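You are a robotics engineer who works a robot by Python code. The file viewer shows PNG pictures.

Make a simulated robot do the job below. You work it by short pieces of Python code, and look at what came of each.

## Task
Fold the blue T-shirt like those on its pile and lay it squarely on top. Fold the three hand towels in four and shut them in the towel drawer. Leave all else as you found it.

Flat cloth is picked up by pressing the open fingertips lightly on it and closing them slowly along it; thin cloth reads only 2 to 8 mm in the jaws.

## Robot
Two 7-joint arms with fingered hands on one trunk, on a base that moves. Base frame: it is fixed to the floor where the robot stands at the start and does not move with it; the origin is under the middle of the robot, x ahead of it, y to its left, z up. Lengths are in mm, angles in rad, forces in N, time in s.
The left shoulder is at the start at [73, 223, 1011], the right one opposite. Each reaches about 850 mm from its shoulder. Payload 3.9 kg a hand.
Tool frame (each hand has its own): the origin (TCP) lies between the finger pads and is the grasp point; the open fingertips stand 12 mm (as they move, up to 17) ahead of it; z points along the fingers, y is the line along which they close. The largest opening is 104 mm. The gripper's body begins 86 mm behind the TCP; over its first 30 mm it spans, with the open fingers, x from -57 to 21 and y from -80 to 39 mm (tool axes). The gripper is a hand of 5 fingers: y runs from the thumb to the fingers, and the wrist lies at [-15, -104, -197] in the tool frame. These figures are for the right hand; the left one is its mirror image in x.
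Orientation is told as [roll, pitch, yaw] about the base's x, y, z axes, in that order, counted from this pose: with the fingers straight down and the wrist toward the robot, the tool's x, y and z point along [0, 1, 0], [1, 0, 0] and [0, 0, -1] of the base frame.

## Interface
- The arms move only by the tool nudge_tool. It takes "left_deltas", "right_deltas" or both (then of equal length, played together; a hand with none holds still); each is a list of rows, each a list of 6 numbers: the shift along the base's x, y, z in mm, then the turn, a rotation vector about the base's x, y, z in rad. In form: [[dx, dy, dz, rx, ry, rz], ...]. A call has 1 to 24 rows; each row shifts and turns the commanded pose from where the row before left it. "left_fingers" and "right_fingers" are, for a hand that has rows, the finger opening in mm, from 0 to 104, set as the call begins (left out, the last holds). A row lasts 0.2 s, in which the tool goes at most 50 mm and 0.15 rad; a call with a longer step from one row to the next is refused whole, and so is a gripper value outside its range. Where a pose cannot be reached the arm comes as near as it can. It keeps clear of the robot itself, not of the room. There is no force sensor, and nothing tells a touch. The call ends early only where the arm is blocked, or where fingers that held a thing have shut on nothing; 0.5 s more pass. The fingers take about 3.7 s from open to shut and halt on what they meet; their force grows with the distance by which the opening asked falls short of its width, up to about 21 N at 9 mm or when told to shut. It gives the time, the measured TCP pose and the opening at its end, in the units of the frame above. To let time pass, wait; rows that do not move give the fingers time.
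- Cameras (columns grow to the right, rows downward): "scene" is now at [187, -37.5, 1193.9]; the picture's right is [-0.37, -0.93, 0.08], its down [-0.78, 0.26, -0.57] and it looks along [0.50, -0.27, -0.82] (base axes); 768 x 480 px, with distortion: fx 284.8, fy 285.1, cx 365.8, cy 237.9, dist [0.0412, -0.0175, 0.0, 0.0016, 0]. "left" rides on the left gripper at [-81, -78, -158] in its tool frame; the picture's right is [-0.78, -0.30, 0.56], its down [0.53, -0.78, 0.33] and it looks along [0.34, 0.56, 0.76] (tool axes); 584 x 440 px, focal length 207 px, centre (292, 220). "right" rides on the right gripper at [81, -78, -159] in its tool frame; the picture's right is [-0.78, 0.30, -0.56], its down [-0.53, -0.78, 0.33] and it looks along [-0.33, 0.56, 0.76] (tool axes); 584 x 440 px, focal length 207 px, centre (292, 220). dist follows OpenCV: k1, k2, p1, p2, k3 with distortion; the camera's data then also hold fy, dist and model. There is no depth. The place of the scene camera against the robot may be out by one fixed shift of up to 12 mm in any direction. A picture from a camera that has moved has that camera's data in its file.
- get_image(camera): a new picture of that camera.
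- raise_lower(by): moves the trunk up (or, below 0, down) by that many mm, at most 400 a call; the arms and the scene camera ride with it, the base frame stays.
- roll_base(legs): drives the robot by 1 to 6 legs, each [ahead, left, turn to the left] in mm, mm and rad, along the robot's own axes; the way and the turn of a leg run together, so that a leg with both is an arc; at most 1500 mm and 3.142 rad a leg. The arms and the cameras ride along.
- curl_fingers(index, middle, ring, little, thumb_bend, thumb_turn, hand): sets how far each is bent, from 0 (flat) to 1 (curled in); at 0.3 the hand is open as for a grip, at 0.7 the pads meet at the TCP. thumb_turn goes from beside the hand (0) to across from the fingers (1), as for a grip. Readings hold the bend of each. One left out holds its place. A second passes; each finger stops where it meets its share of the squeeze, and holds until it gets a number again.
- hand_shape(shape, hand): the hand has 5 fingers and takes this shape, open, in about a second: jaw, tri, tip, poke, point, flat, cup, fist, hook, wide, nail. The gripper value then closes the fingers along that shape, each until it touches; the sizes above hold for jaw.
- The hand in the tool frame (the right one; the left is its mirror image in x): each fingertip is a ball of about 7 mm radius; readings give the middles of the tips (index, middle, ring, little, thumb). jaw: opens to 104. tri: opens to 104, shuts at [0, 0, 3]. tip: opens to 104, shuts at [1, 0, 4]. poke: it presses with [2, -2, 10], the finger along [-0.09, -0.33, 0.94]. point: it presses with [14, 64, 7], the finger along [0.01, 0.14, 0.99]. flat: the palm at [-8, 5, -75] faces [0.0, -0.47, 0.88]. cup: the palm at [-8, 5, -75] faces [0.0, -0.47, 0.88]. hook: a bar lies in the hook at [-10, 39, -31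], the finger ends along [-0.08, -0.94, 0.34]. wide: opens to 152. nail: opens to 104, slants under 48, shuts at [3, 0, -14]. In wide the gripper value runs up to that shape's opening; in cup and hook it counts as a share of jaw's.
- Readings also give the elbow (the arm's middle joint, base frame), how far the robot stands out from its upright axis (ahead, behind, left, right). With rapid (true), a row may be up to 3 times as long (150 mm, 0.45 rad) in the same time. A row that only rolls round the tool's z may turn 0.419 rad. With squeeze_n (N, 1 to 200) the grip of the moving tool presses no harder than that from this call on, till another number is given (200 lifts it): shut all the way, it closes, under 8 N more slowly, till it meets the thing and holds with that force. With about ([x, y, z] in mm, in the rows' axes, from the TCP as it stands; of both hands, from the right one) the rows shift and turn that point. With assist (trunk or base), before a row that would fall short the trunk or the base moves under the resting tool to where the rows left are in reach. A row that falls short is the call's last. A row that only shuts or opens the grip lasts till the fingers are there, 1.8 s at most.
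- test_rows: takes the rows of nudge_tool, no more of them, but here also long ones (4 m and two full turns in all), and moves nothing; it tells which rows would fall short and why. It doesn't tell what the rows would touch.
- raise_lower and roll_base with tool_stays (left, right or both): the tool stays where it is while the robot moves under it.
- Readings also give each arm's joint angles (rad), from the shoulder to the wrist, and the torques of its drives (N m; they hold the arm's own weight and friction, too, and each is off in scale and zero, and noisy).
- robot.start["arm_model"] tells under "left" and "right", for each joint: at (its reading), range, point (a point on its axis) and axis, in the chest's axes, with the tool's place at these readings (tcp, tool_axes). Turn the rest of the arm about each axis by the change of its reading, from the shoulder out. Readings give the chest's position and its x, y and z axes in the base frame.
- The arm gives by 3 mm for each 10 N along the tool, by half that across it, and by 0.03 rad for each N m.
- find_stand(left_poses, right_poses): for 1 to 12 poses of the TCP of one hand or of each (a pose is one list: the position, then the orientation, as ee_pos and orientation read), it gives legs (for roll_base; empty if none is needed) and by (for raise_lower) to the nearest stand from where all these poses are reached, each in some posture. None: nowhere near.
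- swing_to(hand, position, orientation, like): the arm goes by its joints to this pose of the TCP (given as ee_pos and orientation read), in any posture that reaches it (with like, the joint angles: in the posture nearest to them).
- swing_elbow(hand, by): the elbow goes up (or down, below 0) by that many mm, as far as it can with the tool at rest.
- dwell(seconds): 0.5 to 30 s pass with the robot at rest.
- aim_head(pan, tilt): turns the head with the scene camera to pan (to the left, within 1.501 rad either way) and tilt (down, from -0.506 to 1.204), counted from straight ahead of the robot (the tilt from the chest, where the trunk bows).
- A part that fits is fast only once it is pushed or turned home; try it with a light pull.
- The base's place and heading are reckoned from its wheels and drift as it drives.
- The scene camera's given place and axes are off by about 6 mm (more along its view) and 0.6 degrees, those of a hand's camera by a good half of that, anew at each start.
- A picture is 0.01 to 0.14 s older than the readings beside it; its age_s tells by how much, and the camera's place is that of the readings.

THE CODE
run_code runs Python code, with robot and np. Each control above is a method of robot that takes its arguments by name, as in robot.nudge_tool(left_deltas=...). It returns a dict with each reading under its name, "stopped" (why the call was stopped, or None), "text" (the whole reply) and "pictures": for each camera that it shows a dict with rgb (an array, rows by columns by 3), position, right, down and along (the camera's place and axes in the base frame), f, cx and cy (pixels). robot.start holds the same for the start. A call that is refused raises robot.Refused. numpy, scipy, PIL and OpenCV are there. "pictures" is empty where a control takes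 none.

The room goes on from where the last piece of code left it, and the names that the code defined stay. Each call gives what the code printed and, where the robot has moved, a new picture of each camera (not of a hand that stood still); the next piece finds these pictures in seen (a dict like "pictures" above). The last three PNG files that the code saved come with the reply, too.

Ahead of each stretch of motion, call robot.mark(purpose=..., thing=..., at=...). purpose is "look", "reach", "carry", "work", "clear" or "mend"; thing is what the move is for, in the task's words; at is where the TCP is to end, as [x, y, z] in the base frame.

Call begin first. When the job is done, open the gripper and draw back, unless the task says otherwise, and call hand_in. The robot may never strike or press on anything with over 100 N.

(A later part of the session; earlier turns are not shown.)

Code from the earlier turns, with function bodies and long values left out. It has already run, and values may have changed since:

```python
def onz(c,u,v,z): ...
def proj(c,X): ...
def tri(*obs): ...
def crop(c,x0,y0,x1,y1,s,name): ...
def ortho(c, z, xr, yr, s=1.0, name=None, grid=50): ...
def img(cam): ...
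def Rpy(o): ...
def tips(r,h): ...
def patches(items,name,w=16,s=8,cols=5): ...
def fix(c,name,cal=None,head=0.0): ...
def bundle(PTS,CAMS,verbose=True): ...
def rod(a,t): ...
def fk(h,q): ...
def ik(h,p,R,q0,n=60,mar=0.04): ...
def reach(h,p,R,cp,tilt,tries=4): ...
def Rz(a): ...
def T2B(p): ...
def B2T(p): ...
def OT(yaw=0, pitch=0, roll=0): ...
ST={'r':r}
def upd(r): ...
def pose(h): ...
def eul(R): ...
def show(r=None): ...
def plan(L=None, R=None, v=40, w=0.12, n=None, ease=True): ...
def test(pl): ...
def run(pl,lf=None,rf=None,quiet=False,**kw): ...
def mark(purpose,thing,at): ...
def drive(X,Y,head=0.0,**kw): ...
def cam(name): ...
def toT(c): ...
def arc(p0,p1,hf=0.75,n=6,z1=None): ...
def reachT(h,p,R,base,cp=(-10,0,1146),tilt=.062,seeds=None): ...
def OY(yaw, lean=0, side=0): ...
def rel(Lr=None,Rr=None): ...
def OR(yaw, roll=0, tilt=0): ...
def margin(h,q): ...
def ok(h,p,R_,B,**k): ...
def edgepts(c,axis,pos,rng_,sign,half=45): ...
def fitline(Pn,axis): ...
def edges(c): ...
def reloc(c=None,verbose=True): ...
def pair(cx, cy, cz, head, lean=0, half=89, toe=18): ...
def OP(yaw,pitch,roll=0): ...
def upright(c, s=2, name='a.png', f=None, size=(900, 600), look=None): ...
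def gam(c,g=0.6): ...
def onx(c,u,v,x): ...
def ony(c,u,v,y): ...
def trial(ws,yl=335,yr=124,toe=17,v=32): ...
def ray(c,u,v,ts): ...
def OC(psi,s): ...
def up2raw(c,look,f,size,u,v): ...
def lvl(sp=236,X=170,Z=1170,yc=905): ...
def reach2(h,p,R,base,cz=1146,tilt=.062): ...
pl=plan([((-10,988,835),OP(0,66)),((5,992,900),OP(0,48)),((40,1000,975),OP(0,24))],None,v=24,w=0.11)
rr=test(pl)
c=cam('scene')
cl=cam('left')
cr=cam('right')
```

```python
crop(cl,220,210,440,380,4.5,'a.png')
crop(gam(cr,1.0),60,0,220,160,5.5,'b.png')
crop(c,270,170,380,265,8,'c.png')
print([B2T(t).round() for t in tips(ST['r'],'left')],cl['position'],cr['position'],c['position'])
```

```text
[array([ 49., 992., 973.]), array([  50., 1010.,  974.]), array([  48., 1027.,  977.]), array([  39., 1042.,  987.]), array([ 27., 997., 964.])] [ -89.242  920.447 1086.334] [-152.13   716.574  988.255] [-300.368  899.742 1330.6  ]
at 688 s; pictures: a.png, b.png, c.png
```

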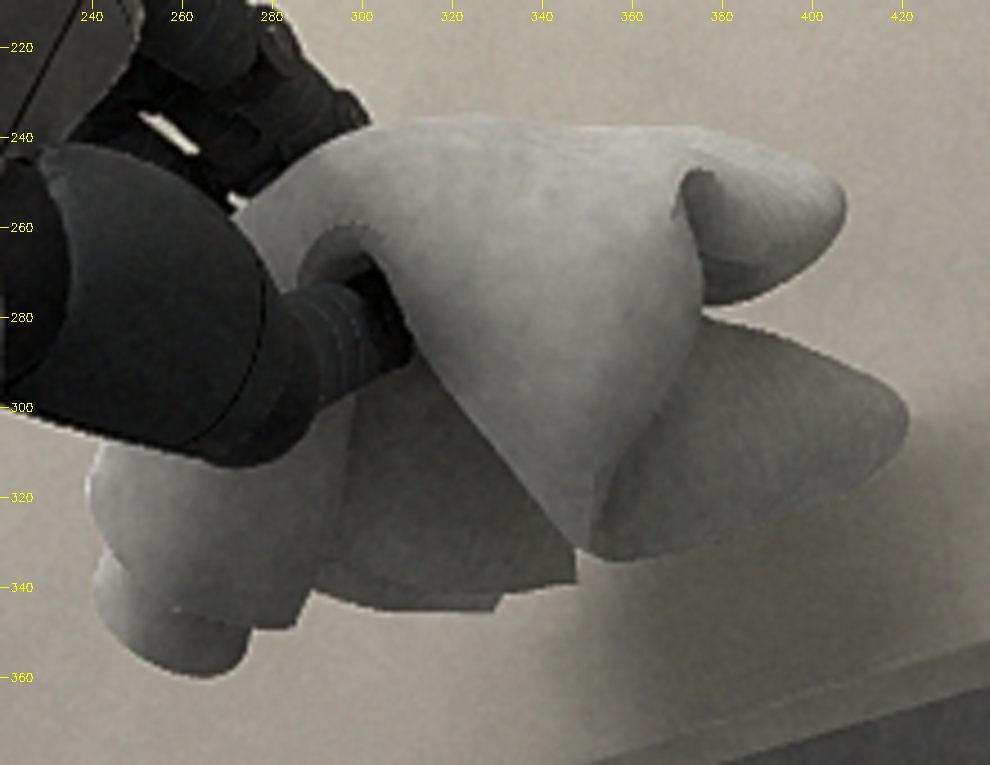

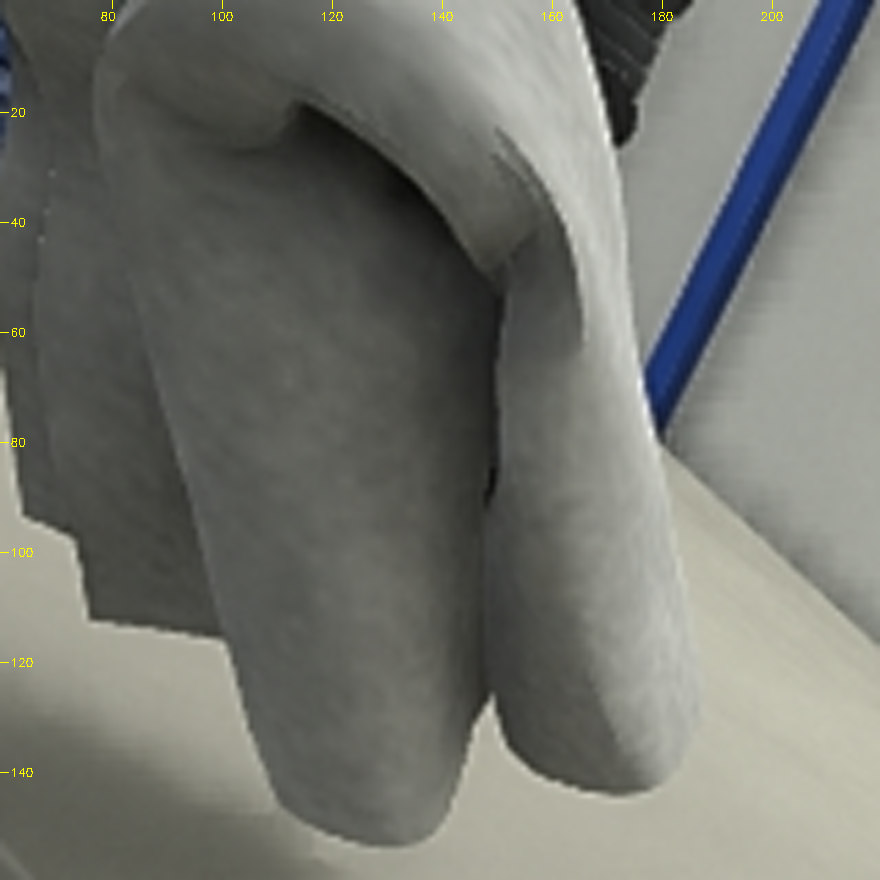

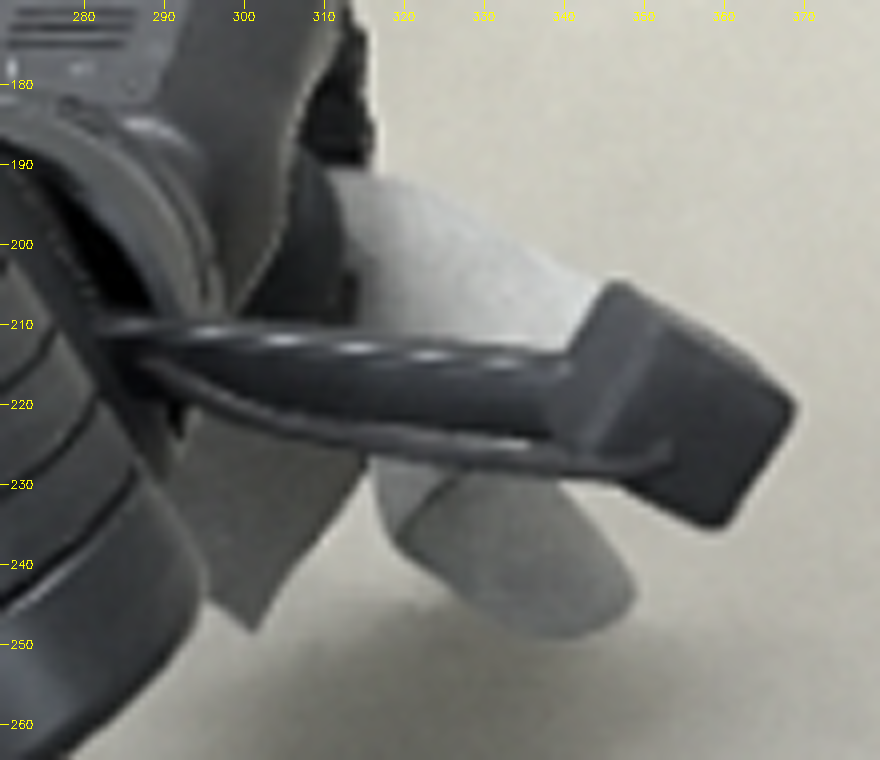

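```python
print('crease R end',tri((cl,350,331),(cr,80,18),(c,319,237)))
print('lower half R corner',tri((cl,421,302),(cr,128,152),(c,347,246)))
print('upper half R corner',tri((cl,407,256),(cr,178,141)))
print('lower L corner a',tri((cl,348,339),(cr,76,112),(c,301,248)))
print('lower L corner b',tri((cl,330,345),(cr,64,94)))
for z in (930,915,900): print(z,onz(cl,262,360,z),onz(cl,285,349,z))
```

```text
crease R end (array([-17.4, 979.7, 941.5]), [1.8, 0.4, 1.8])
lower half R corner (array([ 29.8, 937.1, 846.4]), [2.3, 0.4, 2.2])
upper half R corner (array([ 64.6, 920.9, 883.3]), [2.3, 2.3])
lower L corner a (array([  31.4, 1034.5,  831.1]), [1.1, 0.5, 1.0])
lower L corner b (array([  27.2, 1054.7,  840.4]), [0.6, 0.6])
930 [  -5.555 1080.648  930.   ] [  -4.287 1052.044  930.   ]
915 [   2.475 1096.019  915.   ] [   3.864 1064.67   915.   ]
900 [  10.505 1111.39   900.   ] [  12.015 1077.297  900.   ]
at 688 s; pictures: none, as the robot has not moved
```

```python
for by,bx in ((420,-560),(400,-580),(450,-560)):
    B=(bx,by,0)
    print(B,[reach2('right',(x,300,681),OP(y,p),B) for x,y,p in ((-30,0,60),(-150,0,55),(-250,0,45),(-320,0,40),(-320,0,30))],
      reach2('right',(165,270,821),OP(0,0),B),reach2('left',(165,525,821),OP(8,0),B))
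mark('carry','white hand towel',(-110,525,975))
drive(-550,420,0)
c=reloc();cl=cam('left');cr=cam('right')
show()
crop(c,300,180,620,340,3,'a.png')
```

```text
(-560, 420, 0) ['0.74/848', '0.84/853', '0.67/869', '0.57/879', '0.44/885'] 0.62/1058 0.43/1036
(-580, 400, 0) ['0.69/847', '0.86/846', '0.70/859', '0.59/867', '0.47/872'] 0.24/1071 0.12/1075
(-560, 450, 0) ['0.70/853', '0.86/863', '0.65/885', '0.55/896', '0.42/905'] 0.66/1059 0.34/1045
t 690.4 stopped None
left [-115.4  525.1  973.6] [ 0.   -0.42 -0.  ] w 5.8 q [0.915, 0.599, -0.981, 2.44, 0.138, -1.822, 1.127] el [-304.  812.  970.] tq [7.86, 3.46, 5.79, 2.5, -0.93, 0.37, -0.22]
right [-136.2  237.6  900.6] [ 0.   -0.6   0.48] w 0.0 q [0.7, 1.309, -1.162, 2.389, -0.183, -0.588, 1.384] el [-460. -116. 1068.] tq [7.83, 5.67, 5.7, 3.92, -0.47, 0.18, 0.0]
base [-550.  420.    0.] -0.005 chest [-565.  415. 1147.] tilt 0.06 [-262.0, 129.0]
edges (array([-0.004,  2.528]), 72, (np.float64(20.0), np.float64(1260.0))) None (array([ 0.006, -4.587]), 122, (np.float64(10.0), np.float64(736.0)))
shift [ 2.6 -5.7  0. ] 0.004
t 690.4 stopped None
left [-115.8  531.3  973.6] [ 0.   -0.42 -0.01] w 5.8 q [0.915, 0.599, -0.981, 2.44, 0.138, -1.822, 1.127] el [-303.  819.  970.] tq [7.86, 3.46, 5.79, 2.5, -0.93, 0.37, -0.22]
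right [-137.8  243.9  900.6] [ 0.   -0.6   0.48] w 0.0 q [0.7, 1.309, -1.162, 2.389, -0.183, -0.588, 1.384] el [-463. -109. 1068.] tq [7.83, 5.67, 5.7, 3.92, -0.47, 0.18, 0.0]
base [-551.  428.    0.] -0.009 chest [-566.  423. 1147.] tilt 0.06 [-262.0, 129.0]
at 692 s; pictures: scene, right, left, a.png
```

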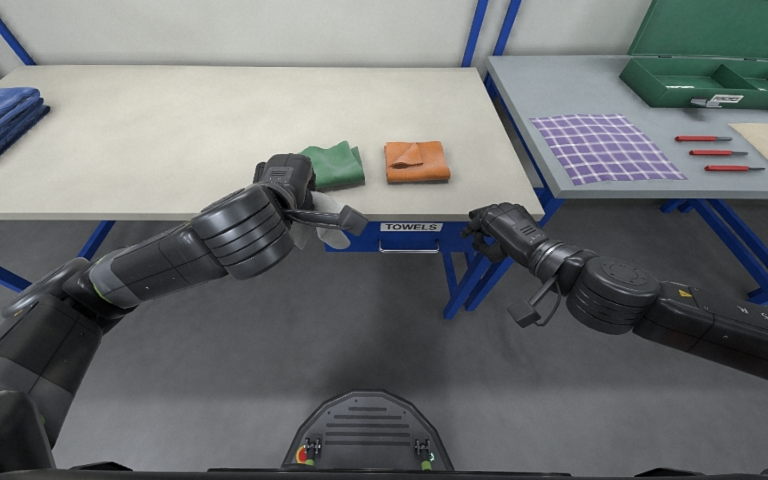

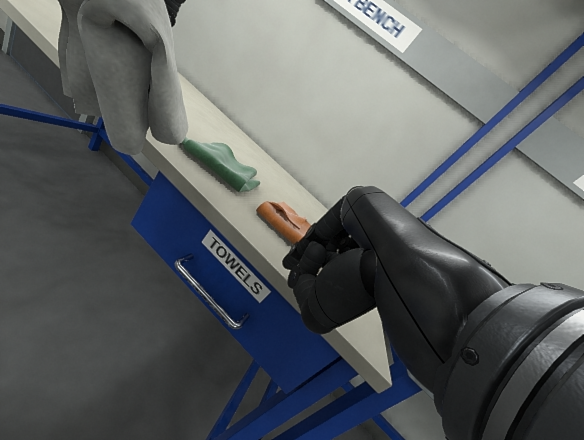

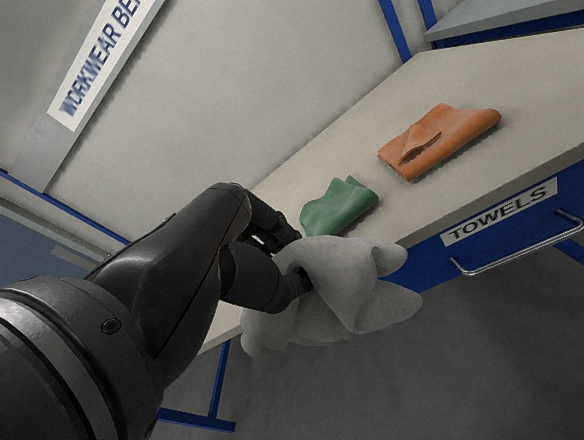

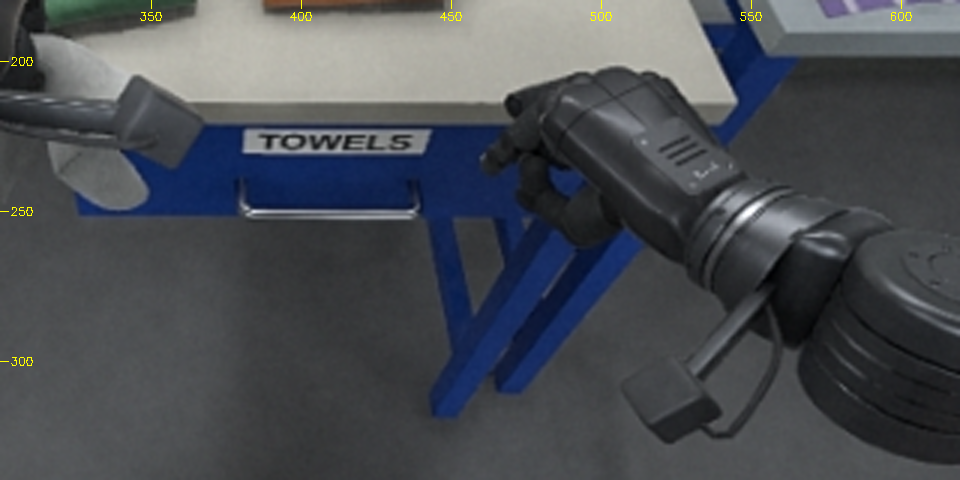

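```python
crop(gam(cr,0.7),160,235,270,345,7,'a.png')
crop(gam(cl,0.7),435,190,584,290,6,'b.png')
crop(gam(c,0.8),370,215,450,260,10,'c.png')
```

```text
at 692 s; pictures: a.png, b.png, c.png
```

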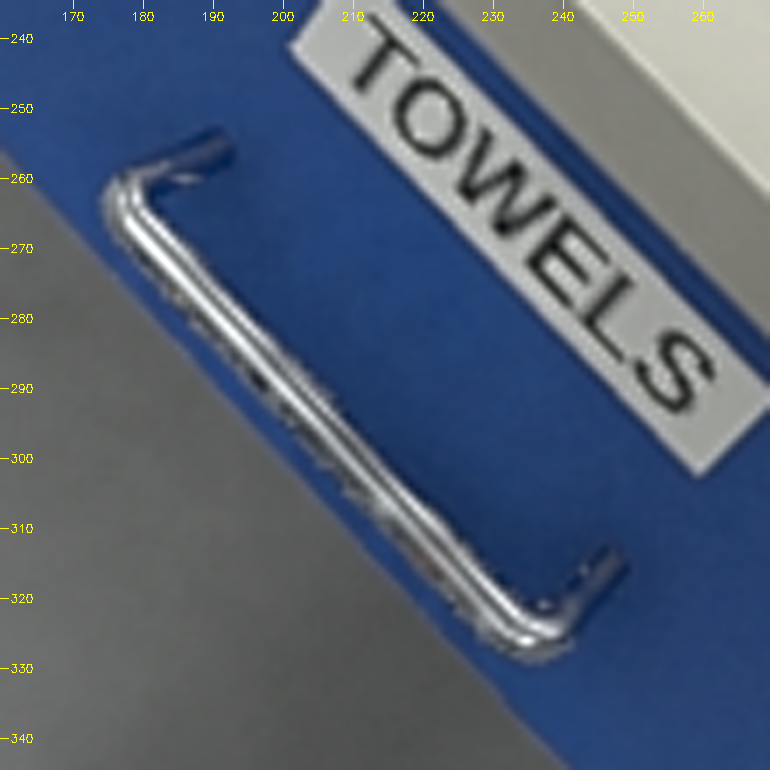

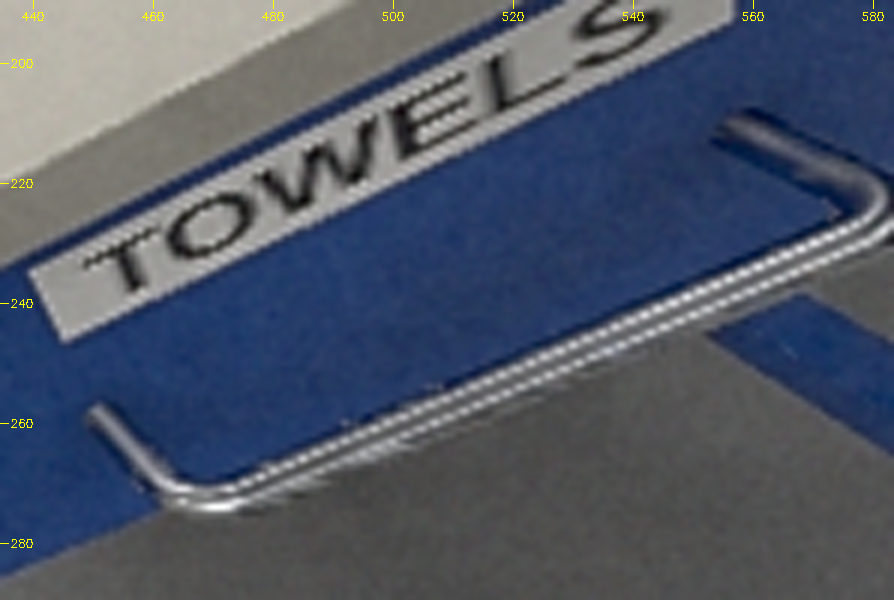

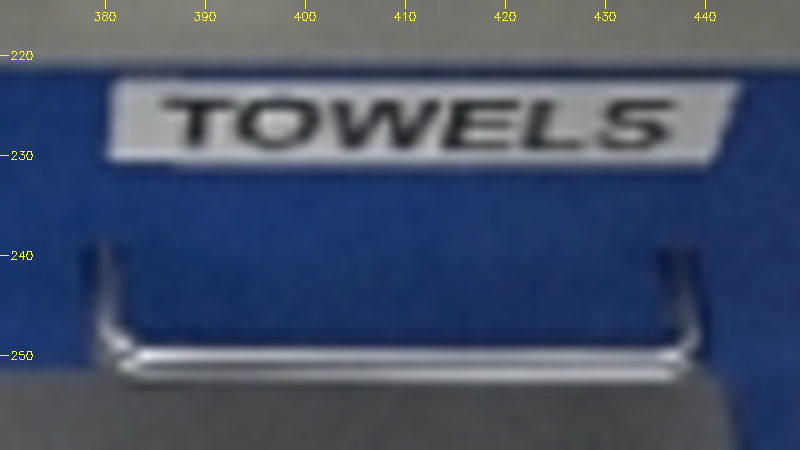

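```python
print('post L',tri((cr,191,255.5),(cl,450,258),(c,379.5,239)))
print('post R',tri((cr,247,314.5),(cl,555.5,210.5),(c,437.5,239.5)))
print('bend L',tri((cr,177,262.5),(cl,467,272.5),(c,381,249.7)))
print('bend R',tri((cr,236,326),(cl,582,225),(c,438,250)))
print('label',tri((cr,201,241),(cl,445,246.5),(c,380.3,230.5)),tri((cr,259.5,302.5),(cl,556.5,193.5),(c,440.7,231)))
print('front bottom-left',tri((cr,131,224),(c,325.5,251)), 'br',onx(cr,282,393,12))
for z in (675,680,685): print(z,onz(cr,205,296,z),onz(cl,525,251,z),onz(c,410,250.7,z))
```

```text
post L (array([ 12. , 394.7, 676.7]), [1.4, 1.9, 0.9])
post R (array([ 10.9, 232.8, 677.5]), [1.0, 1.6, 1.9])
bend L (array([-26.2, 391.3, 679.6]), [1.6, 2.1, 0.5])
bend R (array([-25.4, 235.1, 677.7]), [0.4, 1.0, 0.6])
label (array([  8.1, 394.4, 721.3]), [0.4, 1.0, 0.7]) (array([  9.3, 232.6, 718.9]), [0.5, 1.1, 1.5])
front bottom-left (array([ 14.2, 553.8, 610.3]), [0.5, 0.5]) br [ 12.     79.445 606.359]
675 [-28.504 311.679 675.   ] [-25.846 307.123 675.   ] [-26.889 311.583 675.   ]
680 [-32.976 310.706 680.   ] [-28.5   308.919 680.   ] [-30.158 312.535 680.   ]
685 [-37.448 309.733 685.   ] [-31.154 310.715 685.   ] [-33.427 313.486 685.   ]
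at 692 s; pictures: none, as the robot has not moved
```

```python
RH=OP(0,62)
pl=plan([((-100,545,975),OP(0,8)),((-90,555,975),OP(0,-6)),((-88,558,975),OP(0,-12))],[((-135,290,800),OP(14,48)),((-105,322,715),OP(2,60)),((-62,324,696),RH)],v=30,w=0.1)
rr=test(pl); assert 'every row' in rr['text']
mark('reach','towel drawer handle',(-23,324,675))
upd(robot.hand_shape(shape='jaw',hand='right'))
run(pl,rf=44)
c=cam('scene');cl=cam('left');cr=cam('right')
print([B2T(t).round() for t in tips(ST['r'],'right')],cr['position'])
upright(gam(cr,0.9),look=(-28,324,680),f=600,name='c.png',size=(1000,600))
upright(cl,look=(-90,550,920),f=500,name='b.png',size=(900,700));
```

```text
N 10 every row is in reach
left fingertips at the last pose, as now bent (base frame): [[464.0, 43.0, 969.0], [463.0, 61.0, 969.0], [461.0, 77.0, 973.0], [457.0, 91.0, 985.0], [441.0, 44.0, 975.0]]
right fingertips at the last pose, as now bent (base frame): [[521.0, -177.0, 694.0], [478.0, -195.0, 714.0], [471.0, -212.0, 715.0], [467.0, -225.0, 717.0], [481.0, -178.0, 712.0]]
t 697.2 stopped None
left [-87.1 558.7 974. ] [-0.01  0.21  0.  ] w 5.7 q [1.269, 0.62, -0.97, 1.963, 1.0, -1.845, 1.079] el [-259.  825. 1059.] tq [10.21, 1.57, 6.92, 1.7, -0.56, 0.01, -0.17]
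right [-61.2 324.8 695.3] [-0.01 -1.08  0.  ] w 43.4 q [0.328, 0.386, -1.192, 1.33, -1.571, -1.129, 2.176] el [-440.   97.  848.] tq [8.14, 0.3, 3.3, 5.79, -0.8, -0.56, 0.04]
base [-551.  429.    0.] -0.009 chest [-564.  428. 1148.] tilt 0.062 [-262.0, 129.0]
[array([-44., 331., 719.]), array([-44., 314., 719.]), array([-46., 297., 722.]), array([-57., 283., 729.]), array([-73., 324., 668.])] [-234.588  409.876  703.118]
at 698 s; pictures: scene, right, left, c.png, b.png
```

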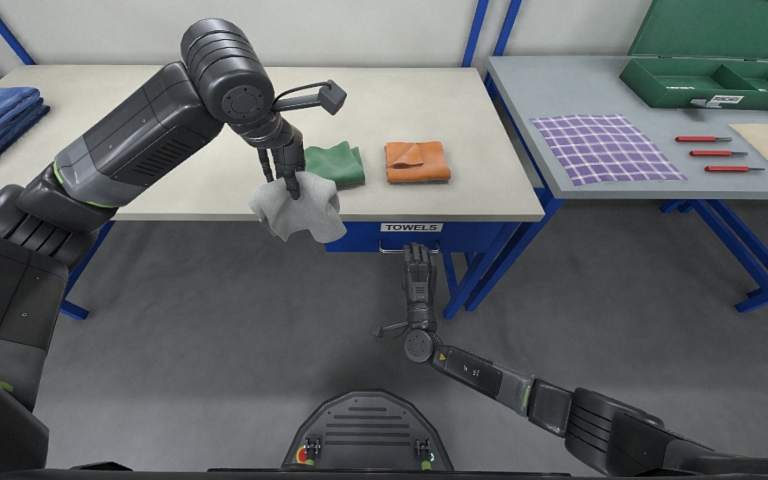

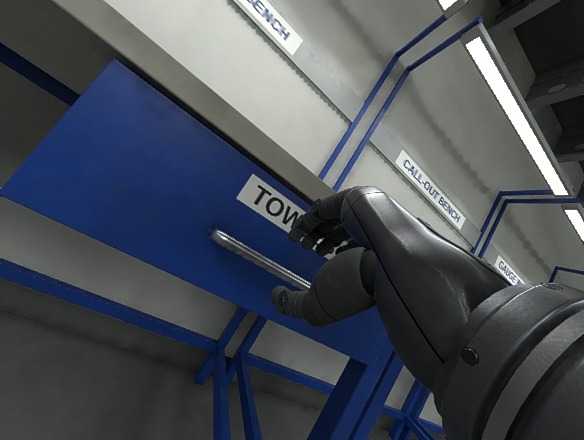

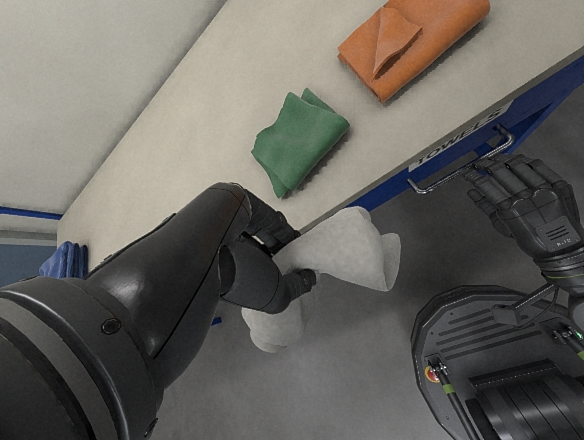

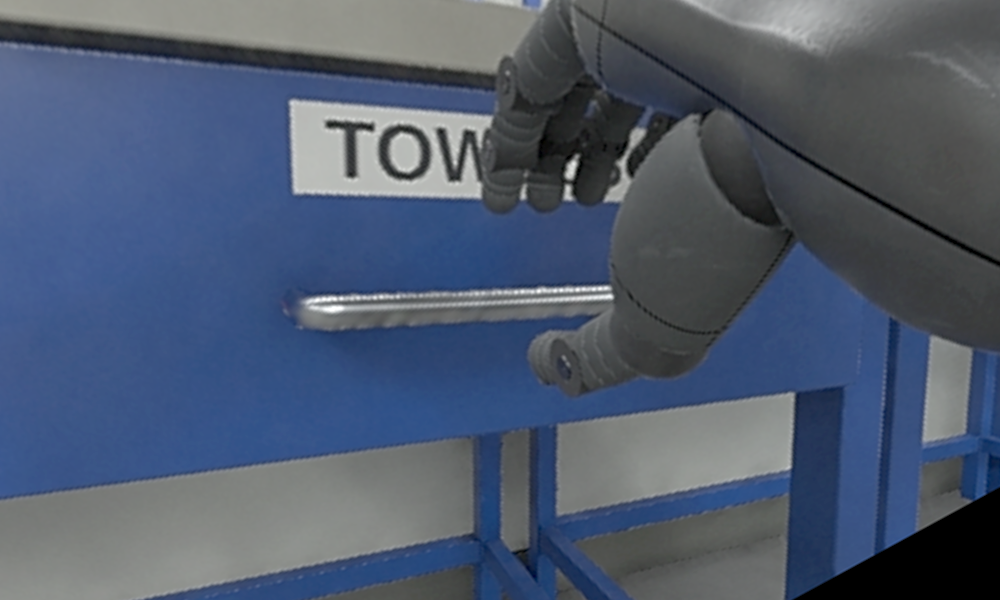

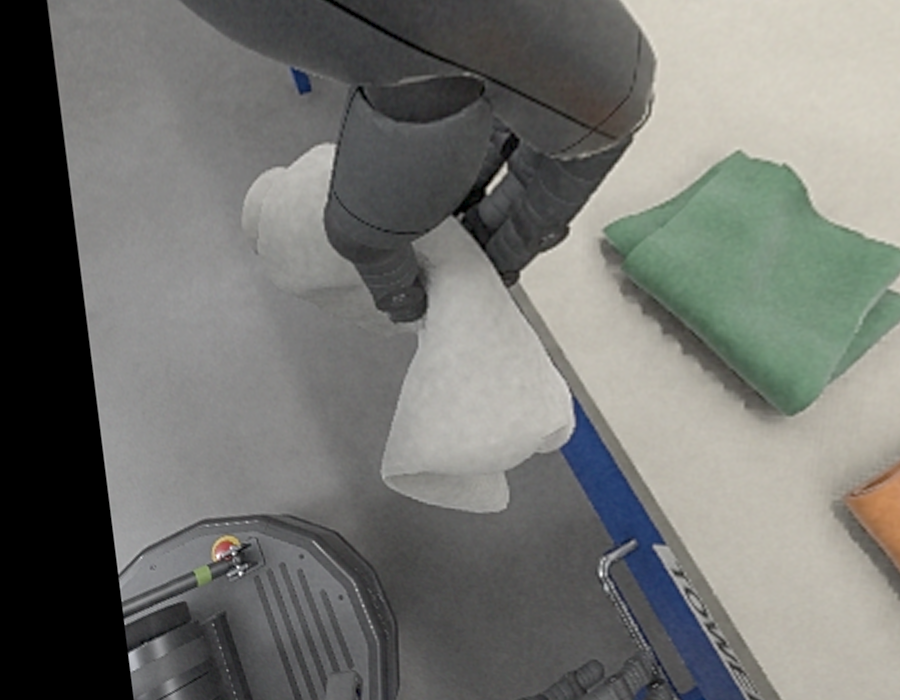

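```python
print(onx(cr,260,260.5,-28),onx(cr,300,282,-28), tri((cr,218,237),(cl,421,191),(c,381,249.7)))
run(plan(None,[((-40,324,684),RH),((-22,324,675),RH)],v=14),quiet=True)
run(rel(None,[[0,0,0]]*7),rf=2,squeeze_n=18)
print([B2T(t).round() for t in tips(ST['r'],'right')])
mark('work','towel drawer',(-270,324,675))
pl=plan(None,[((-60,324,675),RH),((-140,324,675),OP(0,58))],v=18)
rr=test(pl); assert 'every row' in rr['text']
run(pl)
c=cam('scene');cl=cam('left');cr=cam('right')
crop(gam(c,0.7),300,190,540,350,4,'a.png')
```

```text
[-28.    341.441 677.882] [-28.    288.412 679.174] (array([-24.8, 390.1, 677. ]), [1.0, 0.3, 0.8])
t 702.2 stopped None
left [-86.7 558.8 973.8] [-0.    0.21  0.  ] w 5.7 q [1.269, 0.62, -0.97, 1.965, 1.0, -1.845, 1.08] el [-259.  825. 1059.] tq [10.37, 1.45, 6.92, 1.89, -0.35, 0.16, -0.19]
right [-20.9 323.5 674.8] [-0.02 -1.09  0.01] w 0.6 q [0.414, 0.3, -1.201, 1.1, -1.607, -1.103, 2.313] el [-411.  124.  850.] tq [8.24, -0.88, 2.4, 5.52, -0.67, -0.86, 0.34]
base [-551.  429.    0.] -0.009 chest [-563.  428. 1148.] tilt 0.063 [-262.0, 129.0]
[array([-16., 328., 677.]), array([-17., 312., 677.]), array([-17., 296., 680.]), array([-27., 281., 689.]), array([-23., 323., 667.])]
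N 8 every row is in reach
right fingertips at the last pose, as now bent (base frame): [[444.0, -186.0, 678.0], [446.0, -202.0, 677.0], [448.0, -218.0, 680.0], [441.0, -235.0, 689.0], [438.0, -192.0, 669.0]]
t 704.8 stopped None
left [-86.9 558.6 973.8] [-0.    0.21  0.  ] w 5.7 q [1.269, 0.62, -0.97, 1.963, 1.0, -1.845, 1.079] el [-259.  825. 1059.] tq [10.82, 1.95, 7.08, 1.44, -0.38, 0.1, -0.13]
right [-139.4  323.8  674.8] [-0.01 -1.01  0.01] w 0.0 q [0.173, 0.449, -1.211, 1.473, -1.592, -1.19, 2.115] el [-488.   78.  845.] tq [2.84, 0.73, 1.38, 6.84, -0.92, -0.79, 0.38]
base [-551.  429.    0.] -0.009 chest [-564.  428. 1148.] tilt 0.062 [-262.0, 129.0]
at 705 s; pictures: scene, right, a.png
```

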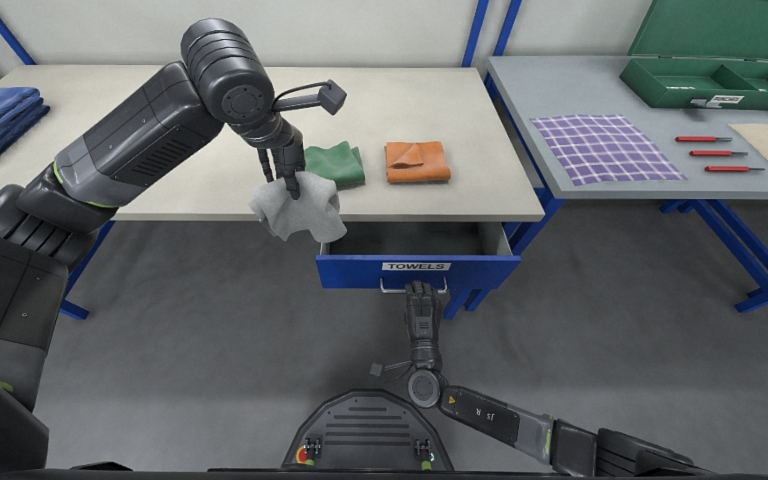

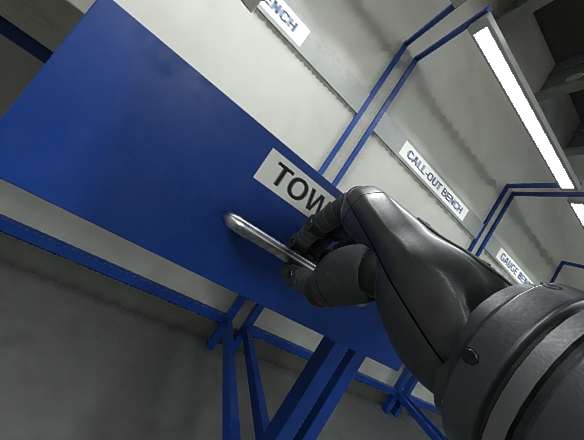

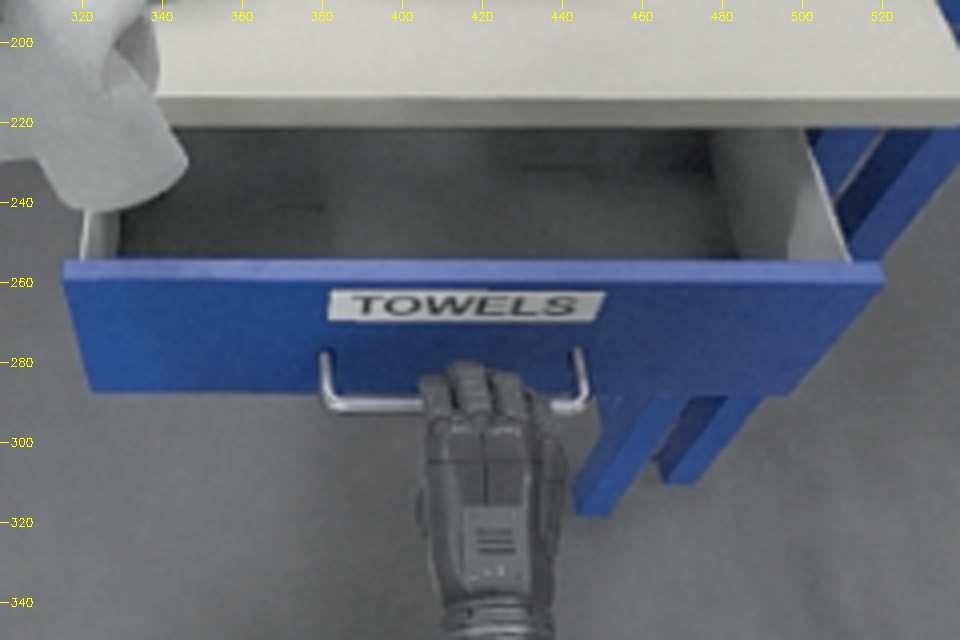

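```python
mark('work','towel drawer',(-300,324,675))
pl=plan(None,[((-220,324,675),OP(0,52)),((-270,324,675),OP(0,47)),((-300,324,675),OP(0,44))],v=14)
rr=test(pl); assert 'every row' in rr['text']
run(pl)
c=cam('scene');cl=cam('left');cr=cam('right')
crop(gam(c,0.7),270,190,590,420,3,'a.png')
print(onx(cr,218,237,-305))
```

```text
N 14 every row is in reach
right fingertips at the last pose, as now bent (base frame): [[286.0, -210.0, 677.0], [287.0, -226.0, 675.0], [290.0, -243.0, 679.0], [286.0, -259.0, 690.0], [277.0, -216.0, 669.0]]
t 708.0 stopped None
left [-87.6 558.9 974.7] [-0.01  0.21  0.  ] w 5.7 q [1.271, 0.62, -0.969, 1.965, 1.004, -1.847, 1.08] el [-259.  825. 1059.] tq [10.6, 2.0, 6.88, 1.2, -0.34, 0.21, -0.19]
right [-300.3  324.   673.5] [ 0.   -0.77 -0.  ] w 0.0 q [-0.117, 0.59, -1.3, 1.833, -1.524, -1.309, 1.897] el [-574.   38.  866.] tq [-2.0, 1.55, -0.34, 7.65, -1.44, -0.62, 0.41]
base [-551.  429.    0.] -0.009 chest [-564.  428. 1147.] tilt 0.062 [-262.0, 129.0]
[-305.     391.97   661.244]
at 708 s; pictures: scene, right, a.png
```

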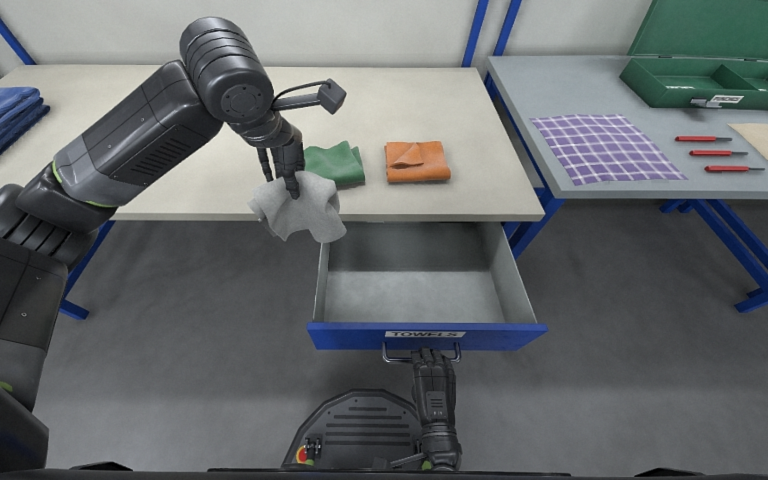

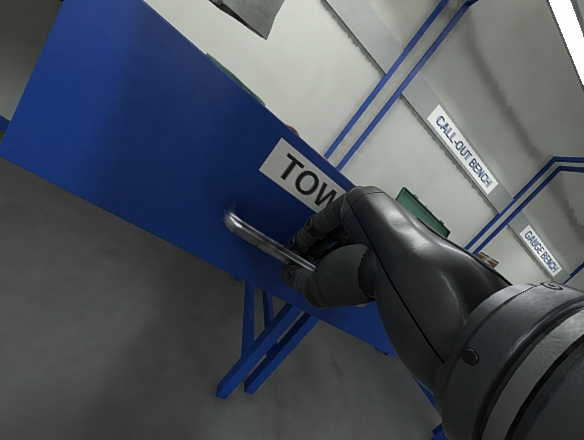

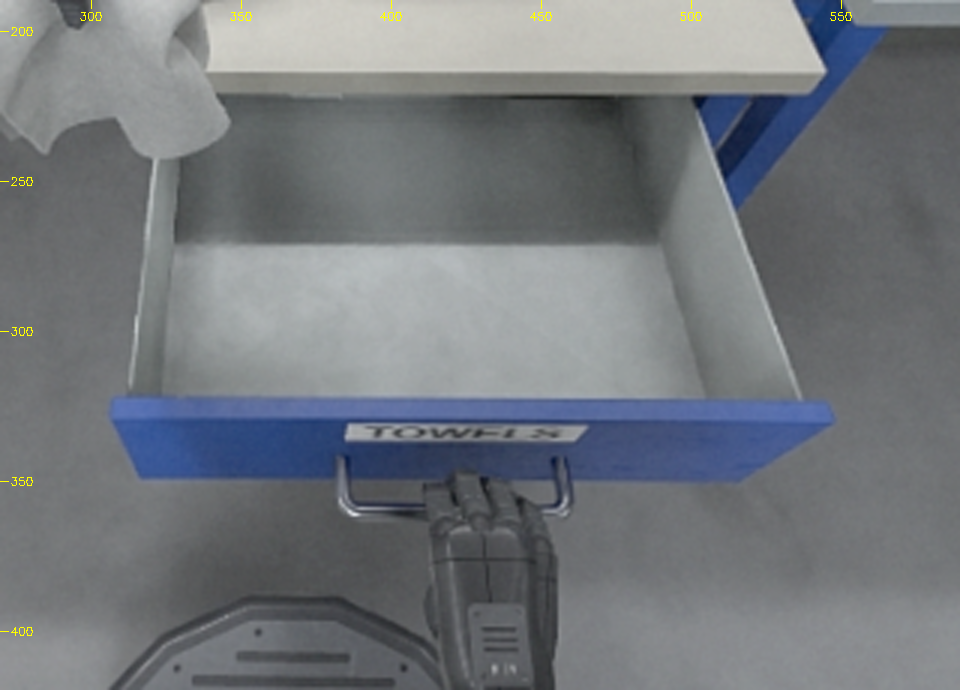

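```python
crop(gam(cl,0.7),300,100,584,440,3,'b.png')
crop(gam(c,0.6),300,205,560,345,4,'a.png')
print('front top', onz(c,308,323,763),onz(c,546,324.5,763),onz(c,307,328.5,763),onz(c,547.5,330,763))
print('front bottom',onx(c,317,349,-267),onx(c,517,350,-267))
```

```text
front top [-258.39   549.556  763.   ] [-258.707   74.701  763.   ] [-269.397  550.211  763.   ] [-269.603   75.88   763.   ]
front bottom [-267.     551.739  603.864] [-267.      66.939  605.458]
at 708 s; pictures: b.png, a.png
```

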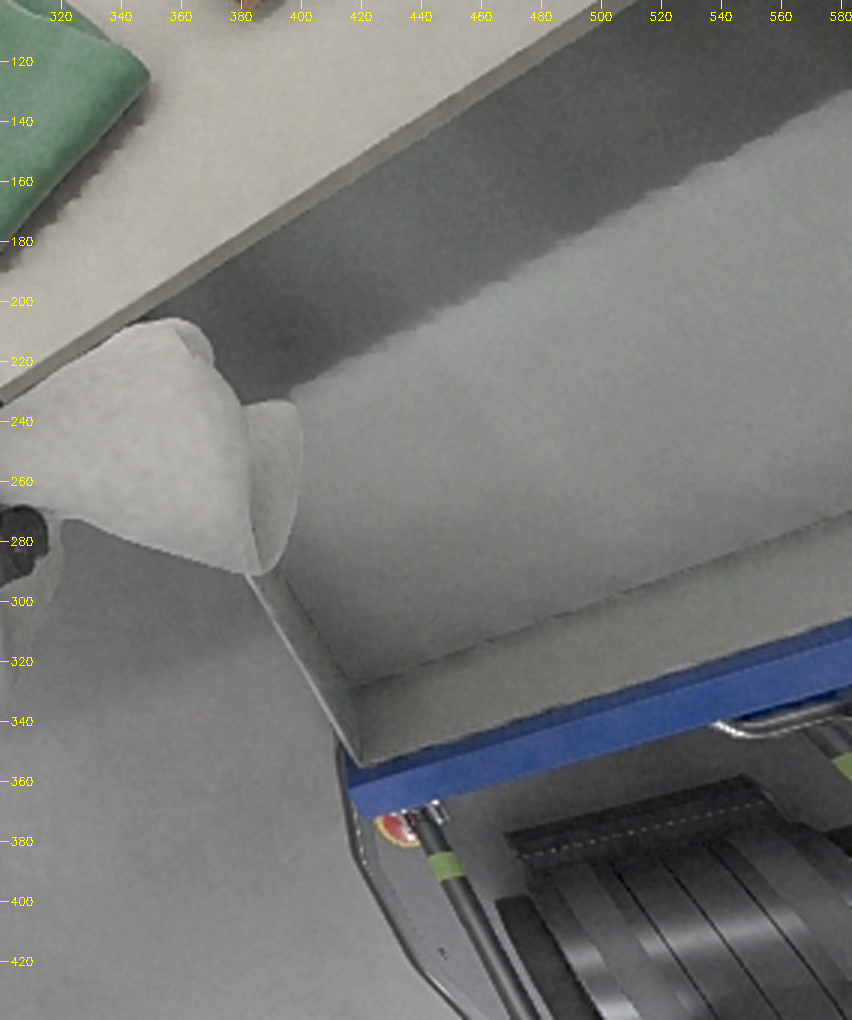

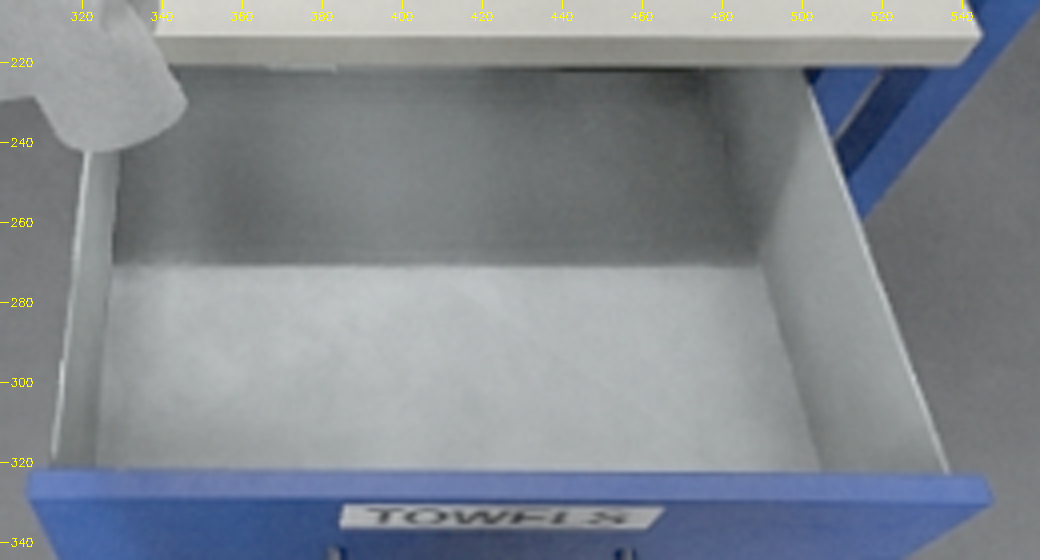

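```python
print('front top-left outer',tri((cl,419,372),(c,307,328.5)),'inner',tri((cl,416,362),(c,308,323)))
for X in (-250,-247,-244): print(X,'inner corner foot',onx(cl,418,329,X),'top',onx(cl,420,355,X),'foot line',onx(cl,580,271,X))
for z in (610,615,620,625,630):
    print(z,'L foot',onz(c,324,318,z).round(),onz(c,328,260,z).round(),onz(cl,418,329,z).round(),'R foot',onz(c,504,320,z).round(),onz(c,477,223,z).round())
for z in (745,750,755): print(z,'L rim',onz(c,313,315,z).round(),onz(cl,400,320,z).round(),'R rim',onz(c,535,320,z).round(),onz(c,503,230,z).round())
```

```text
front top-left outer (array([-268.9,  552.6,  761.7]), [2.1, 2.1]) inner (array([-257.3,  550.9,  759.9]), [0.7, 0.7])
-250 inner corner foot [-250.     538.74   635.395] top [-250.     541.132  762.272] foot line [-250.     280.923  633.145]
-247 inner corner foot [-247.     537.339  647.724] top [-247.     539.673  771.52 ] foot line [-247.     285.779  645.528]
-244 inner corner foot [-244.     535.938  660.052] top [-244.     538.213  780.769] foot line [-244.     290.636  657.911]
610 L foot [-192.  540.  610.] [-18. 544. 610.] [-256.  542.  610.] R foot [-195.   79.  610.] [123.  74. 610.]
615 L foot [-194.  540.  615.] [-21. 543. 615.] [-255.  541.  615.] R foot [-197.   81.  615.] [119.  77. 615.]
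620 L foot [-196.  539.  620.] [-24. 542. 620.] [-254.  540.  620.] R foot [-199.   84.  620.] [115.  79. 620.]
625 L foot [-198.  538.  625.] [-27. 541. 625.] [-253.  540.  625.] R foot [-201.   86.  625.] [111.  82. 625.]
630 L foot [-200.  538.  630.] [-30. 541. 630.] [-251.  539.  630.] R foot [-202.   89.  630.] [107.  84. 630.]
745 L rim [-235.  545.  745.] [-204.  543.  745.] R rim [-243.   82.  745.] [ -9.  81. 745.]
750 L rim [-237.  544.  750.] [-203.  542.  750.] R rim [-245.   85.  750.] [-12.  84. 750.]
755 L rim [-239.  543.  755.] [-202.  542.  755.] R rim [-247.   88.  755.] [-16.  87. 755.]
at 708 s; pictures: none, as the robot has not moved
```

```python
mark('clear','towel drawer handle',(-150,10,890))
run(rel(None,[[0,0,0]]*5),rf=44,squeeze_n=200,quiet=True)
pl=plan(None,[((-328,322,703),OP(0,43)),((-335,290,775),OP(10,30)),((-290,170,850),OP(32,22))],v=30)
rr=test(pl); assert 'every row' in rr['text']
run(pl,quiet=True)
mark('carry','white hand towel',(-125,430,790))
pl=plan([((-110,500,950),OP(-40,-18)),((-125,440,880),OP(-80,-25)),((-125,425,795),OP(-90,-28))],[((-220,70,880),OP(48,22)),((-165,10,890),OP(55,25)),((-150,0,890),OP(55,25))],v=28,w=0.11)
rr=test(pl); assert 'every row' in rr['text']
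run(pl)
c=cam('scene');cl=cam('left');cr=cam('right')
crop(gam(c,0.8),280,190,560,345,3.6,'a.png')
upright(cl,look=(-125,440,720),f=500,name='b.png',size=(900,700))
upright(cr,look=(-125,430,720),f=1100,name='c.png',size=(900,700));
```

```text
N 11 right hand would fall short: row 2, 3, 4, 5, 6, 7, 8 (row 2: the arm would meet the robot's body; short by 7.0 mm and 0.0 rad; the last pose is in reach with the trunk moved by 50.0 mm; with assist the robot looks for a place from which the rows are in reach)
right fingertips at the last pose, as now bent (base frame): [[335.0, -343.0, 857.0], [346.0, -356.0, 857.0], [356.0, -369.0, 861.0], [365.0, -382.0, 873.0], [298.0, -384.0, 836.0]]
Traceback (most recent call last):
  File "code207", line 4, in <module>
    rr=test(pl); assert 'every row' in rr['text']
                        ^^^^^^^^^^^^^^^^^^^^^^^^^
AssertionError
at 710 s; pictures: scene, right
```

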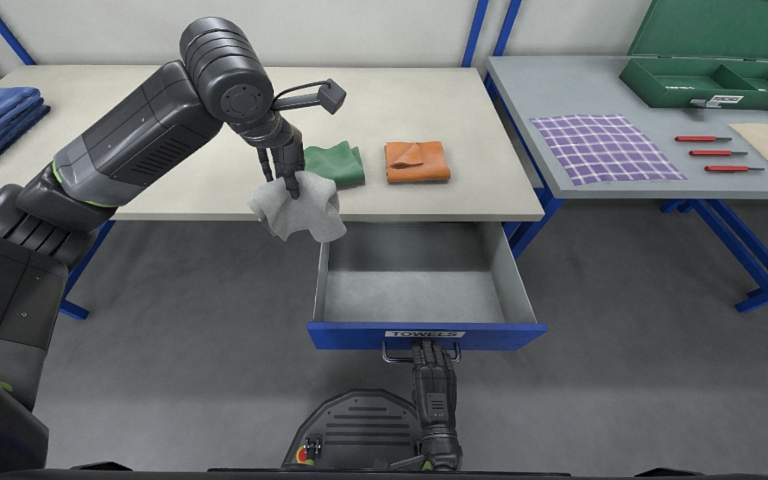

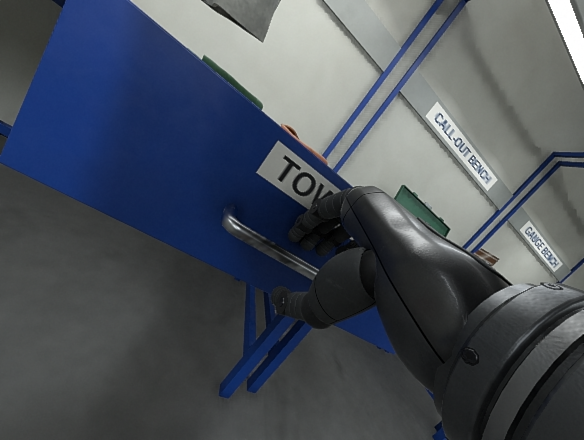

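```python
pl=plan(None,[((-314,318,692),OP(2,34)),((-320,295,735),OP(8,22)),((-315,240,805),OP(20,15)),((-275,150,860),OP(36,18))],v=30)
rr=test(pl); assert 'every row' in rr['text']
run(pl,quiet=True)
mark('carry','white hand towel',(-125,425,795))
pl=plan([((-110,500,950),OP(-40,-18)),((-125,440,880),OP(-80,-25)),((-125,425,795),OP(-90,-28))],[((-220,70,880),OP(48,22)),((-165,10,890),OP(55,25)),((-150,0,890),OP(55,25))],v=28,w=0.11)
rr=test(pl); assert 'every row' in rr['text']
run(pl)
c=cam('scene');cl=cam('left');cr=cam('right')
crop(gam(c,0.8),280,190,560,345,3.6,'a.png')
upright(cl,look=(-125,440,720),f=500,name='b.png',size=(900,700))
upright(cr,look=(-125,430,720),f=1100,name='c.png',size=(900,700));
```

```text
N 12 right hand would fall short: row 3, 4, 5, 6 (row 3: the arm would meet the robot's body; short by 17.0 mm and 0.105 rad; another posture of the arm reaches the last pose; with assist the robot looks for a place from which the rows are in reach)
right fingertips at the last pose, as now bent (base frame): [[352.0, -359.0, 865.0], [364.0, -371.0, 865.0], [374.0, -383.0, 869.0], [385.0, -395.0, 881.0], [316.0, -403.0, 848.0]]
Traceback (most recent call last):
  File "code208", line 2, in <module>
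    rr=test(pl); assert 'every row' in rr['text']
                        ^^^^^^^^^^^^^^^^^^^^^^^^^
AssertionError
at 710 s; pictures: scene
```

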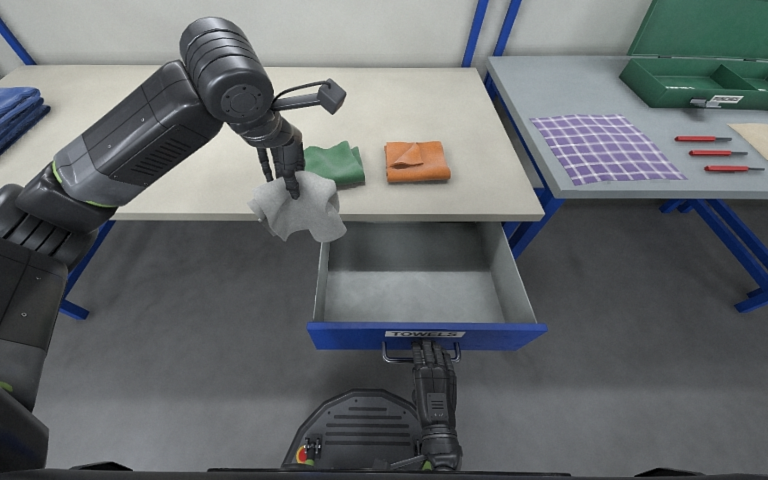

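```python
cands={
'a':[((-314,316,692),OP(-4,34)),((-320,270,712),OP(-8,24)),((-320,190,760),OP(-4,18)),((-305,120,820),OP(12,16)),((-260,80,865),OP(32,18))],
'b':[((-313,318,692),OP(-5,30)),((-319,290,725),OP(-10,12)),((-318,220,775),OP(-5,5)),((-300,140,830),OP(12,8)),((-260,80,865),OP(32,18))],
'c':[((-314,312,692),OP(0,36)),((-320,240,705),OP(0,32)),((-320,160,740),OP(5,26)),((-310,100,810),OP(18,20)),((-260,70,865),OP(34,18))]}
for k,w in cands.items():
    print(k); test(plan(None,w,v=30))
```

```text
a
N 15 right hand would fall short: row 3, 4, 5, 6, 7, 8, 9 (row 3: the arm would meet the robot's body; short by 18.0 mm and 0.105 rad; another posture of the arm reaches the last pose; with assist the robot looks for a place from which the rows are in reach)
right fingertips at the last pose, as now bent (base frame): [[379.0, -427.0, 870.0], [390.0, -440.0, 870.0], [400.0, -453.0, 874.0], [410.0, -465.0, 886.0], [340.0, -469.0, 853.0]]
b
N 17 right hand would fall short: row 3, 4, 5, 6, 7, 8, 9 (row 3: the arm would meet the robot's body; short by 8.0 mm and 0.087 rad; another posture of the arm reaches the last pose; with assist the robot looks for a place from which the rows are in reach)
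right fingertips at the last pose, as now bent (base frame): [[379.0, -427.0, 870.0], [390.0, -440.0, 870.0], [400.0, -453.0, 874.0], [410.0, -466.0, 886.0], [340.0, -469.0, 853.0]]
c
N 15 every row is in reach
right fingertips at the last pose, as now bent (base frame): [[380.0, -437.0, 870.0], [391.0, -449.0, 870.0], [401.0, -461.0, 874.0], [412.0, -474.0, 886.0], [343.0, -479.0, 853.0]]
at 710 s; pictures: scene
```

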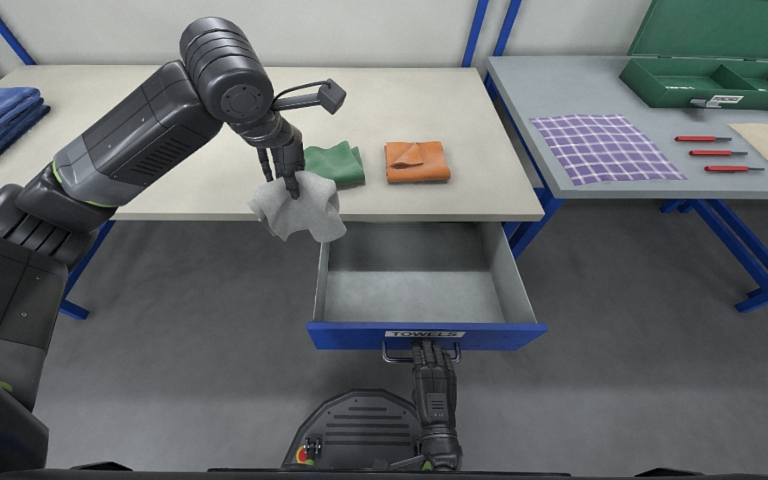

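```python
run(plan(None,cands['c'],v=34),quiet=True)
mark('carry','white hand towel',(-125,425,795))
pl=plan([((-110,500,950),OP(-40,-18)),((-125,440,880),OP(-80,-25)),((-125,425,795),OP(-90,-28))],[((-205,35,882),OP(46,22)),((-162,6,890),OP(55,25)),((-150,0,890),OP(55,25))],v=28,w=0.11)
rr=test(pl); assert 'every row' in rr['text']
run(pl)
c=cam('scene');cl=cam('left');cr=cam('right')
crop(gam(c,0.8),280,190,560,345,3.6,'a.png')
upright(cl,look=(-125,440,720),f=500,name='b.png',size=(900,700))
upright(cr,look=(-125,430,720),f=1100,name='c.png',size=(900,700));
```

```text
N 19 every row is in reach
left fingertips at the last pose, as now bent (base frame): [[435.0, -93.0, 788.0], [453.0, -92.0, 787.0], [469.0, -91.0, 791.0], [484.0, -90.0, 803.0], [437.0, -73.0, 799.0]]
right fingertips at the last pose, as now bent (base frame): [[488.0, -486.0, 899.0], [503.0, -493.0, 899.0], [517.0, -502.0, 903.0], [530.0, -511.0, 915.0], [469.0, -537.0, 875.0]]
t 720.7 stopped None
left [-124.1  425.5  794.6] [-0.    0.49 -1.57] w 4.5 q [1.169, 0.232, -1.344, 1.511, 1.168, -1.501, -0.354] el [-231.  704. 1004.] tq [11.46, -1.19, 7.5, 3.03, 0.19, -0.04, -0.25]
right [-150.6    0.1  890.8] [-0.   -0.43  0.96] w 43.4 q [1.895, 1.611, -2.19, 1.587, -0.374, 0.899, 1.487] el [-524. -123. 1134.] tq [6.86, -3.83, 7.26, 0.54, 1.05, 0.14, -0.01]
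base [-551.  429.    0.] -0.009 chest [-564.  425. 1147.] tilt 0.063 [-262.0, 129.0]
at 721 s; pictures: scene, right, left, a.png, b.png, c.png
```

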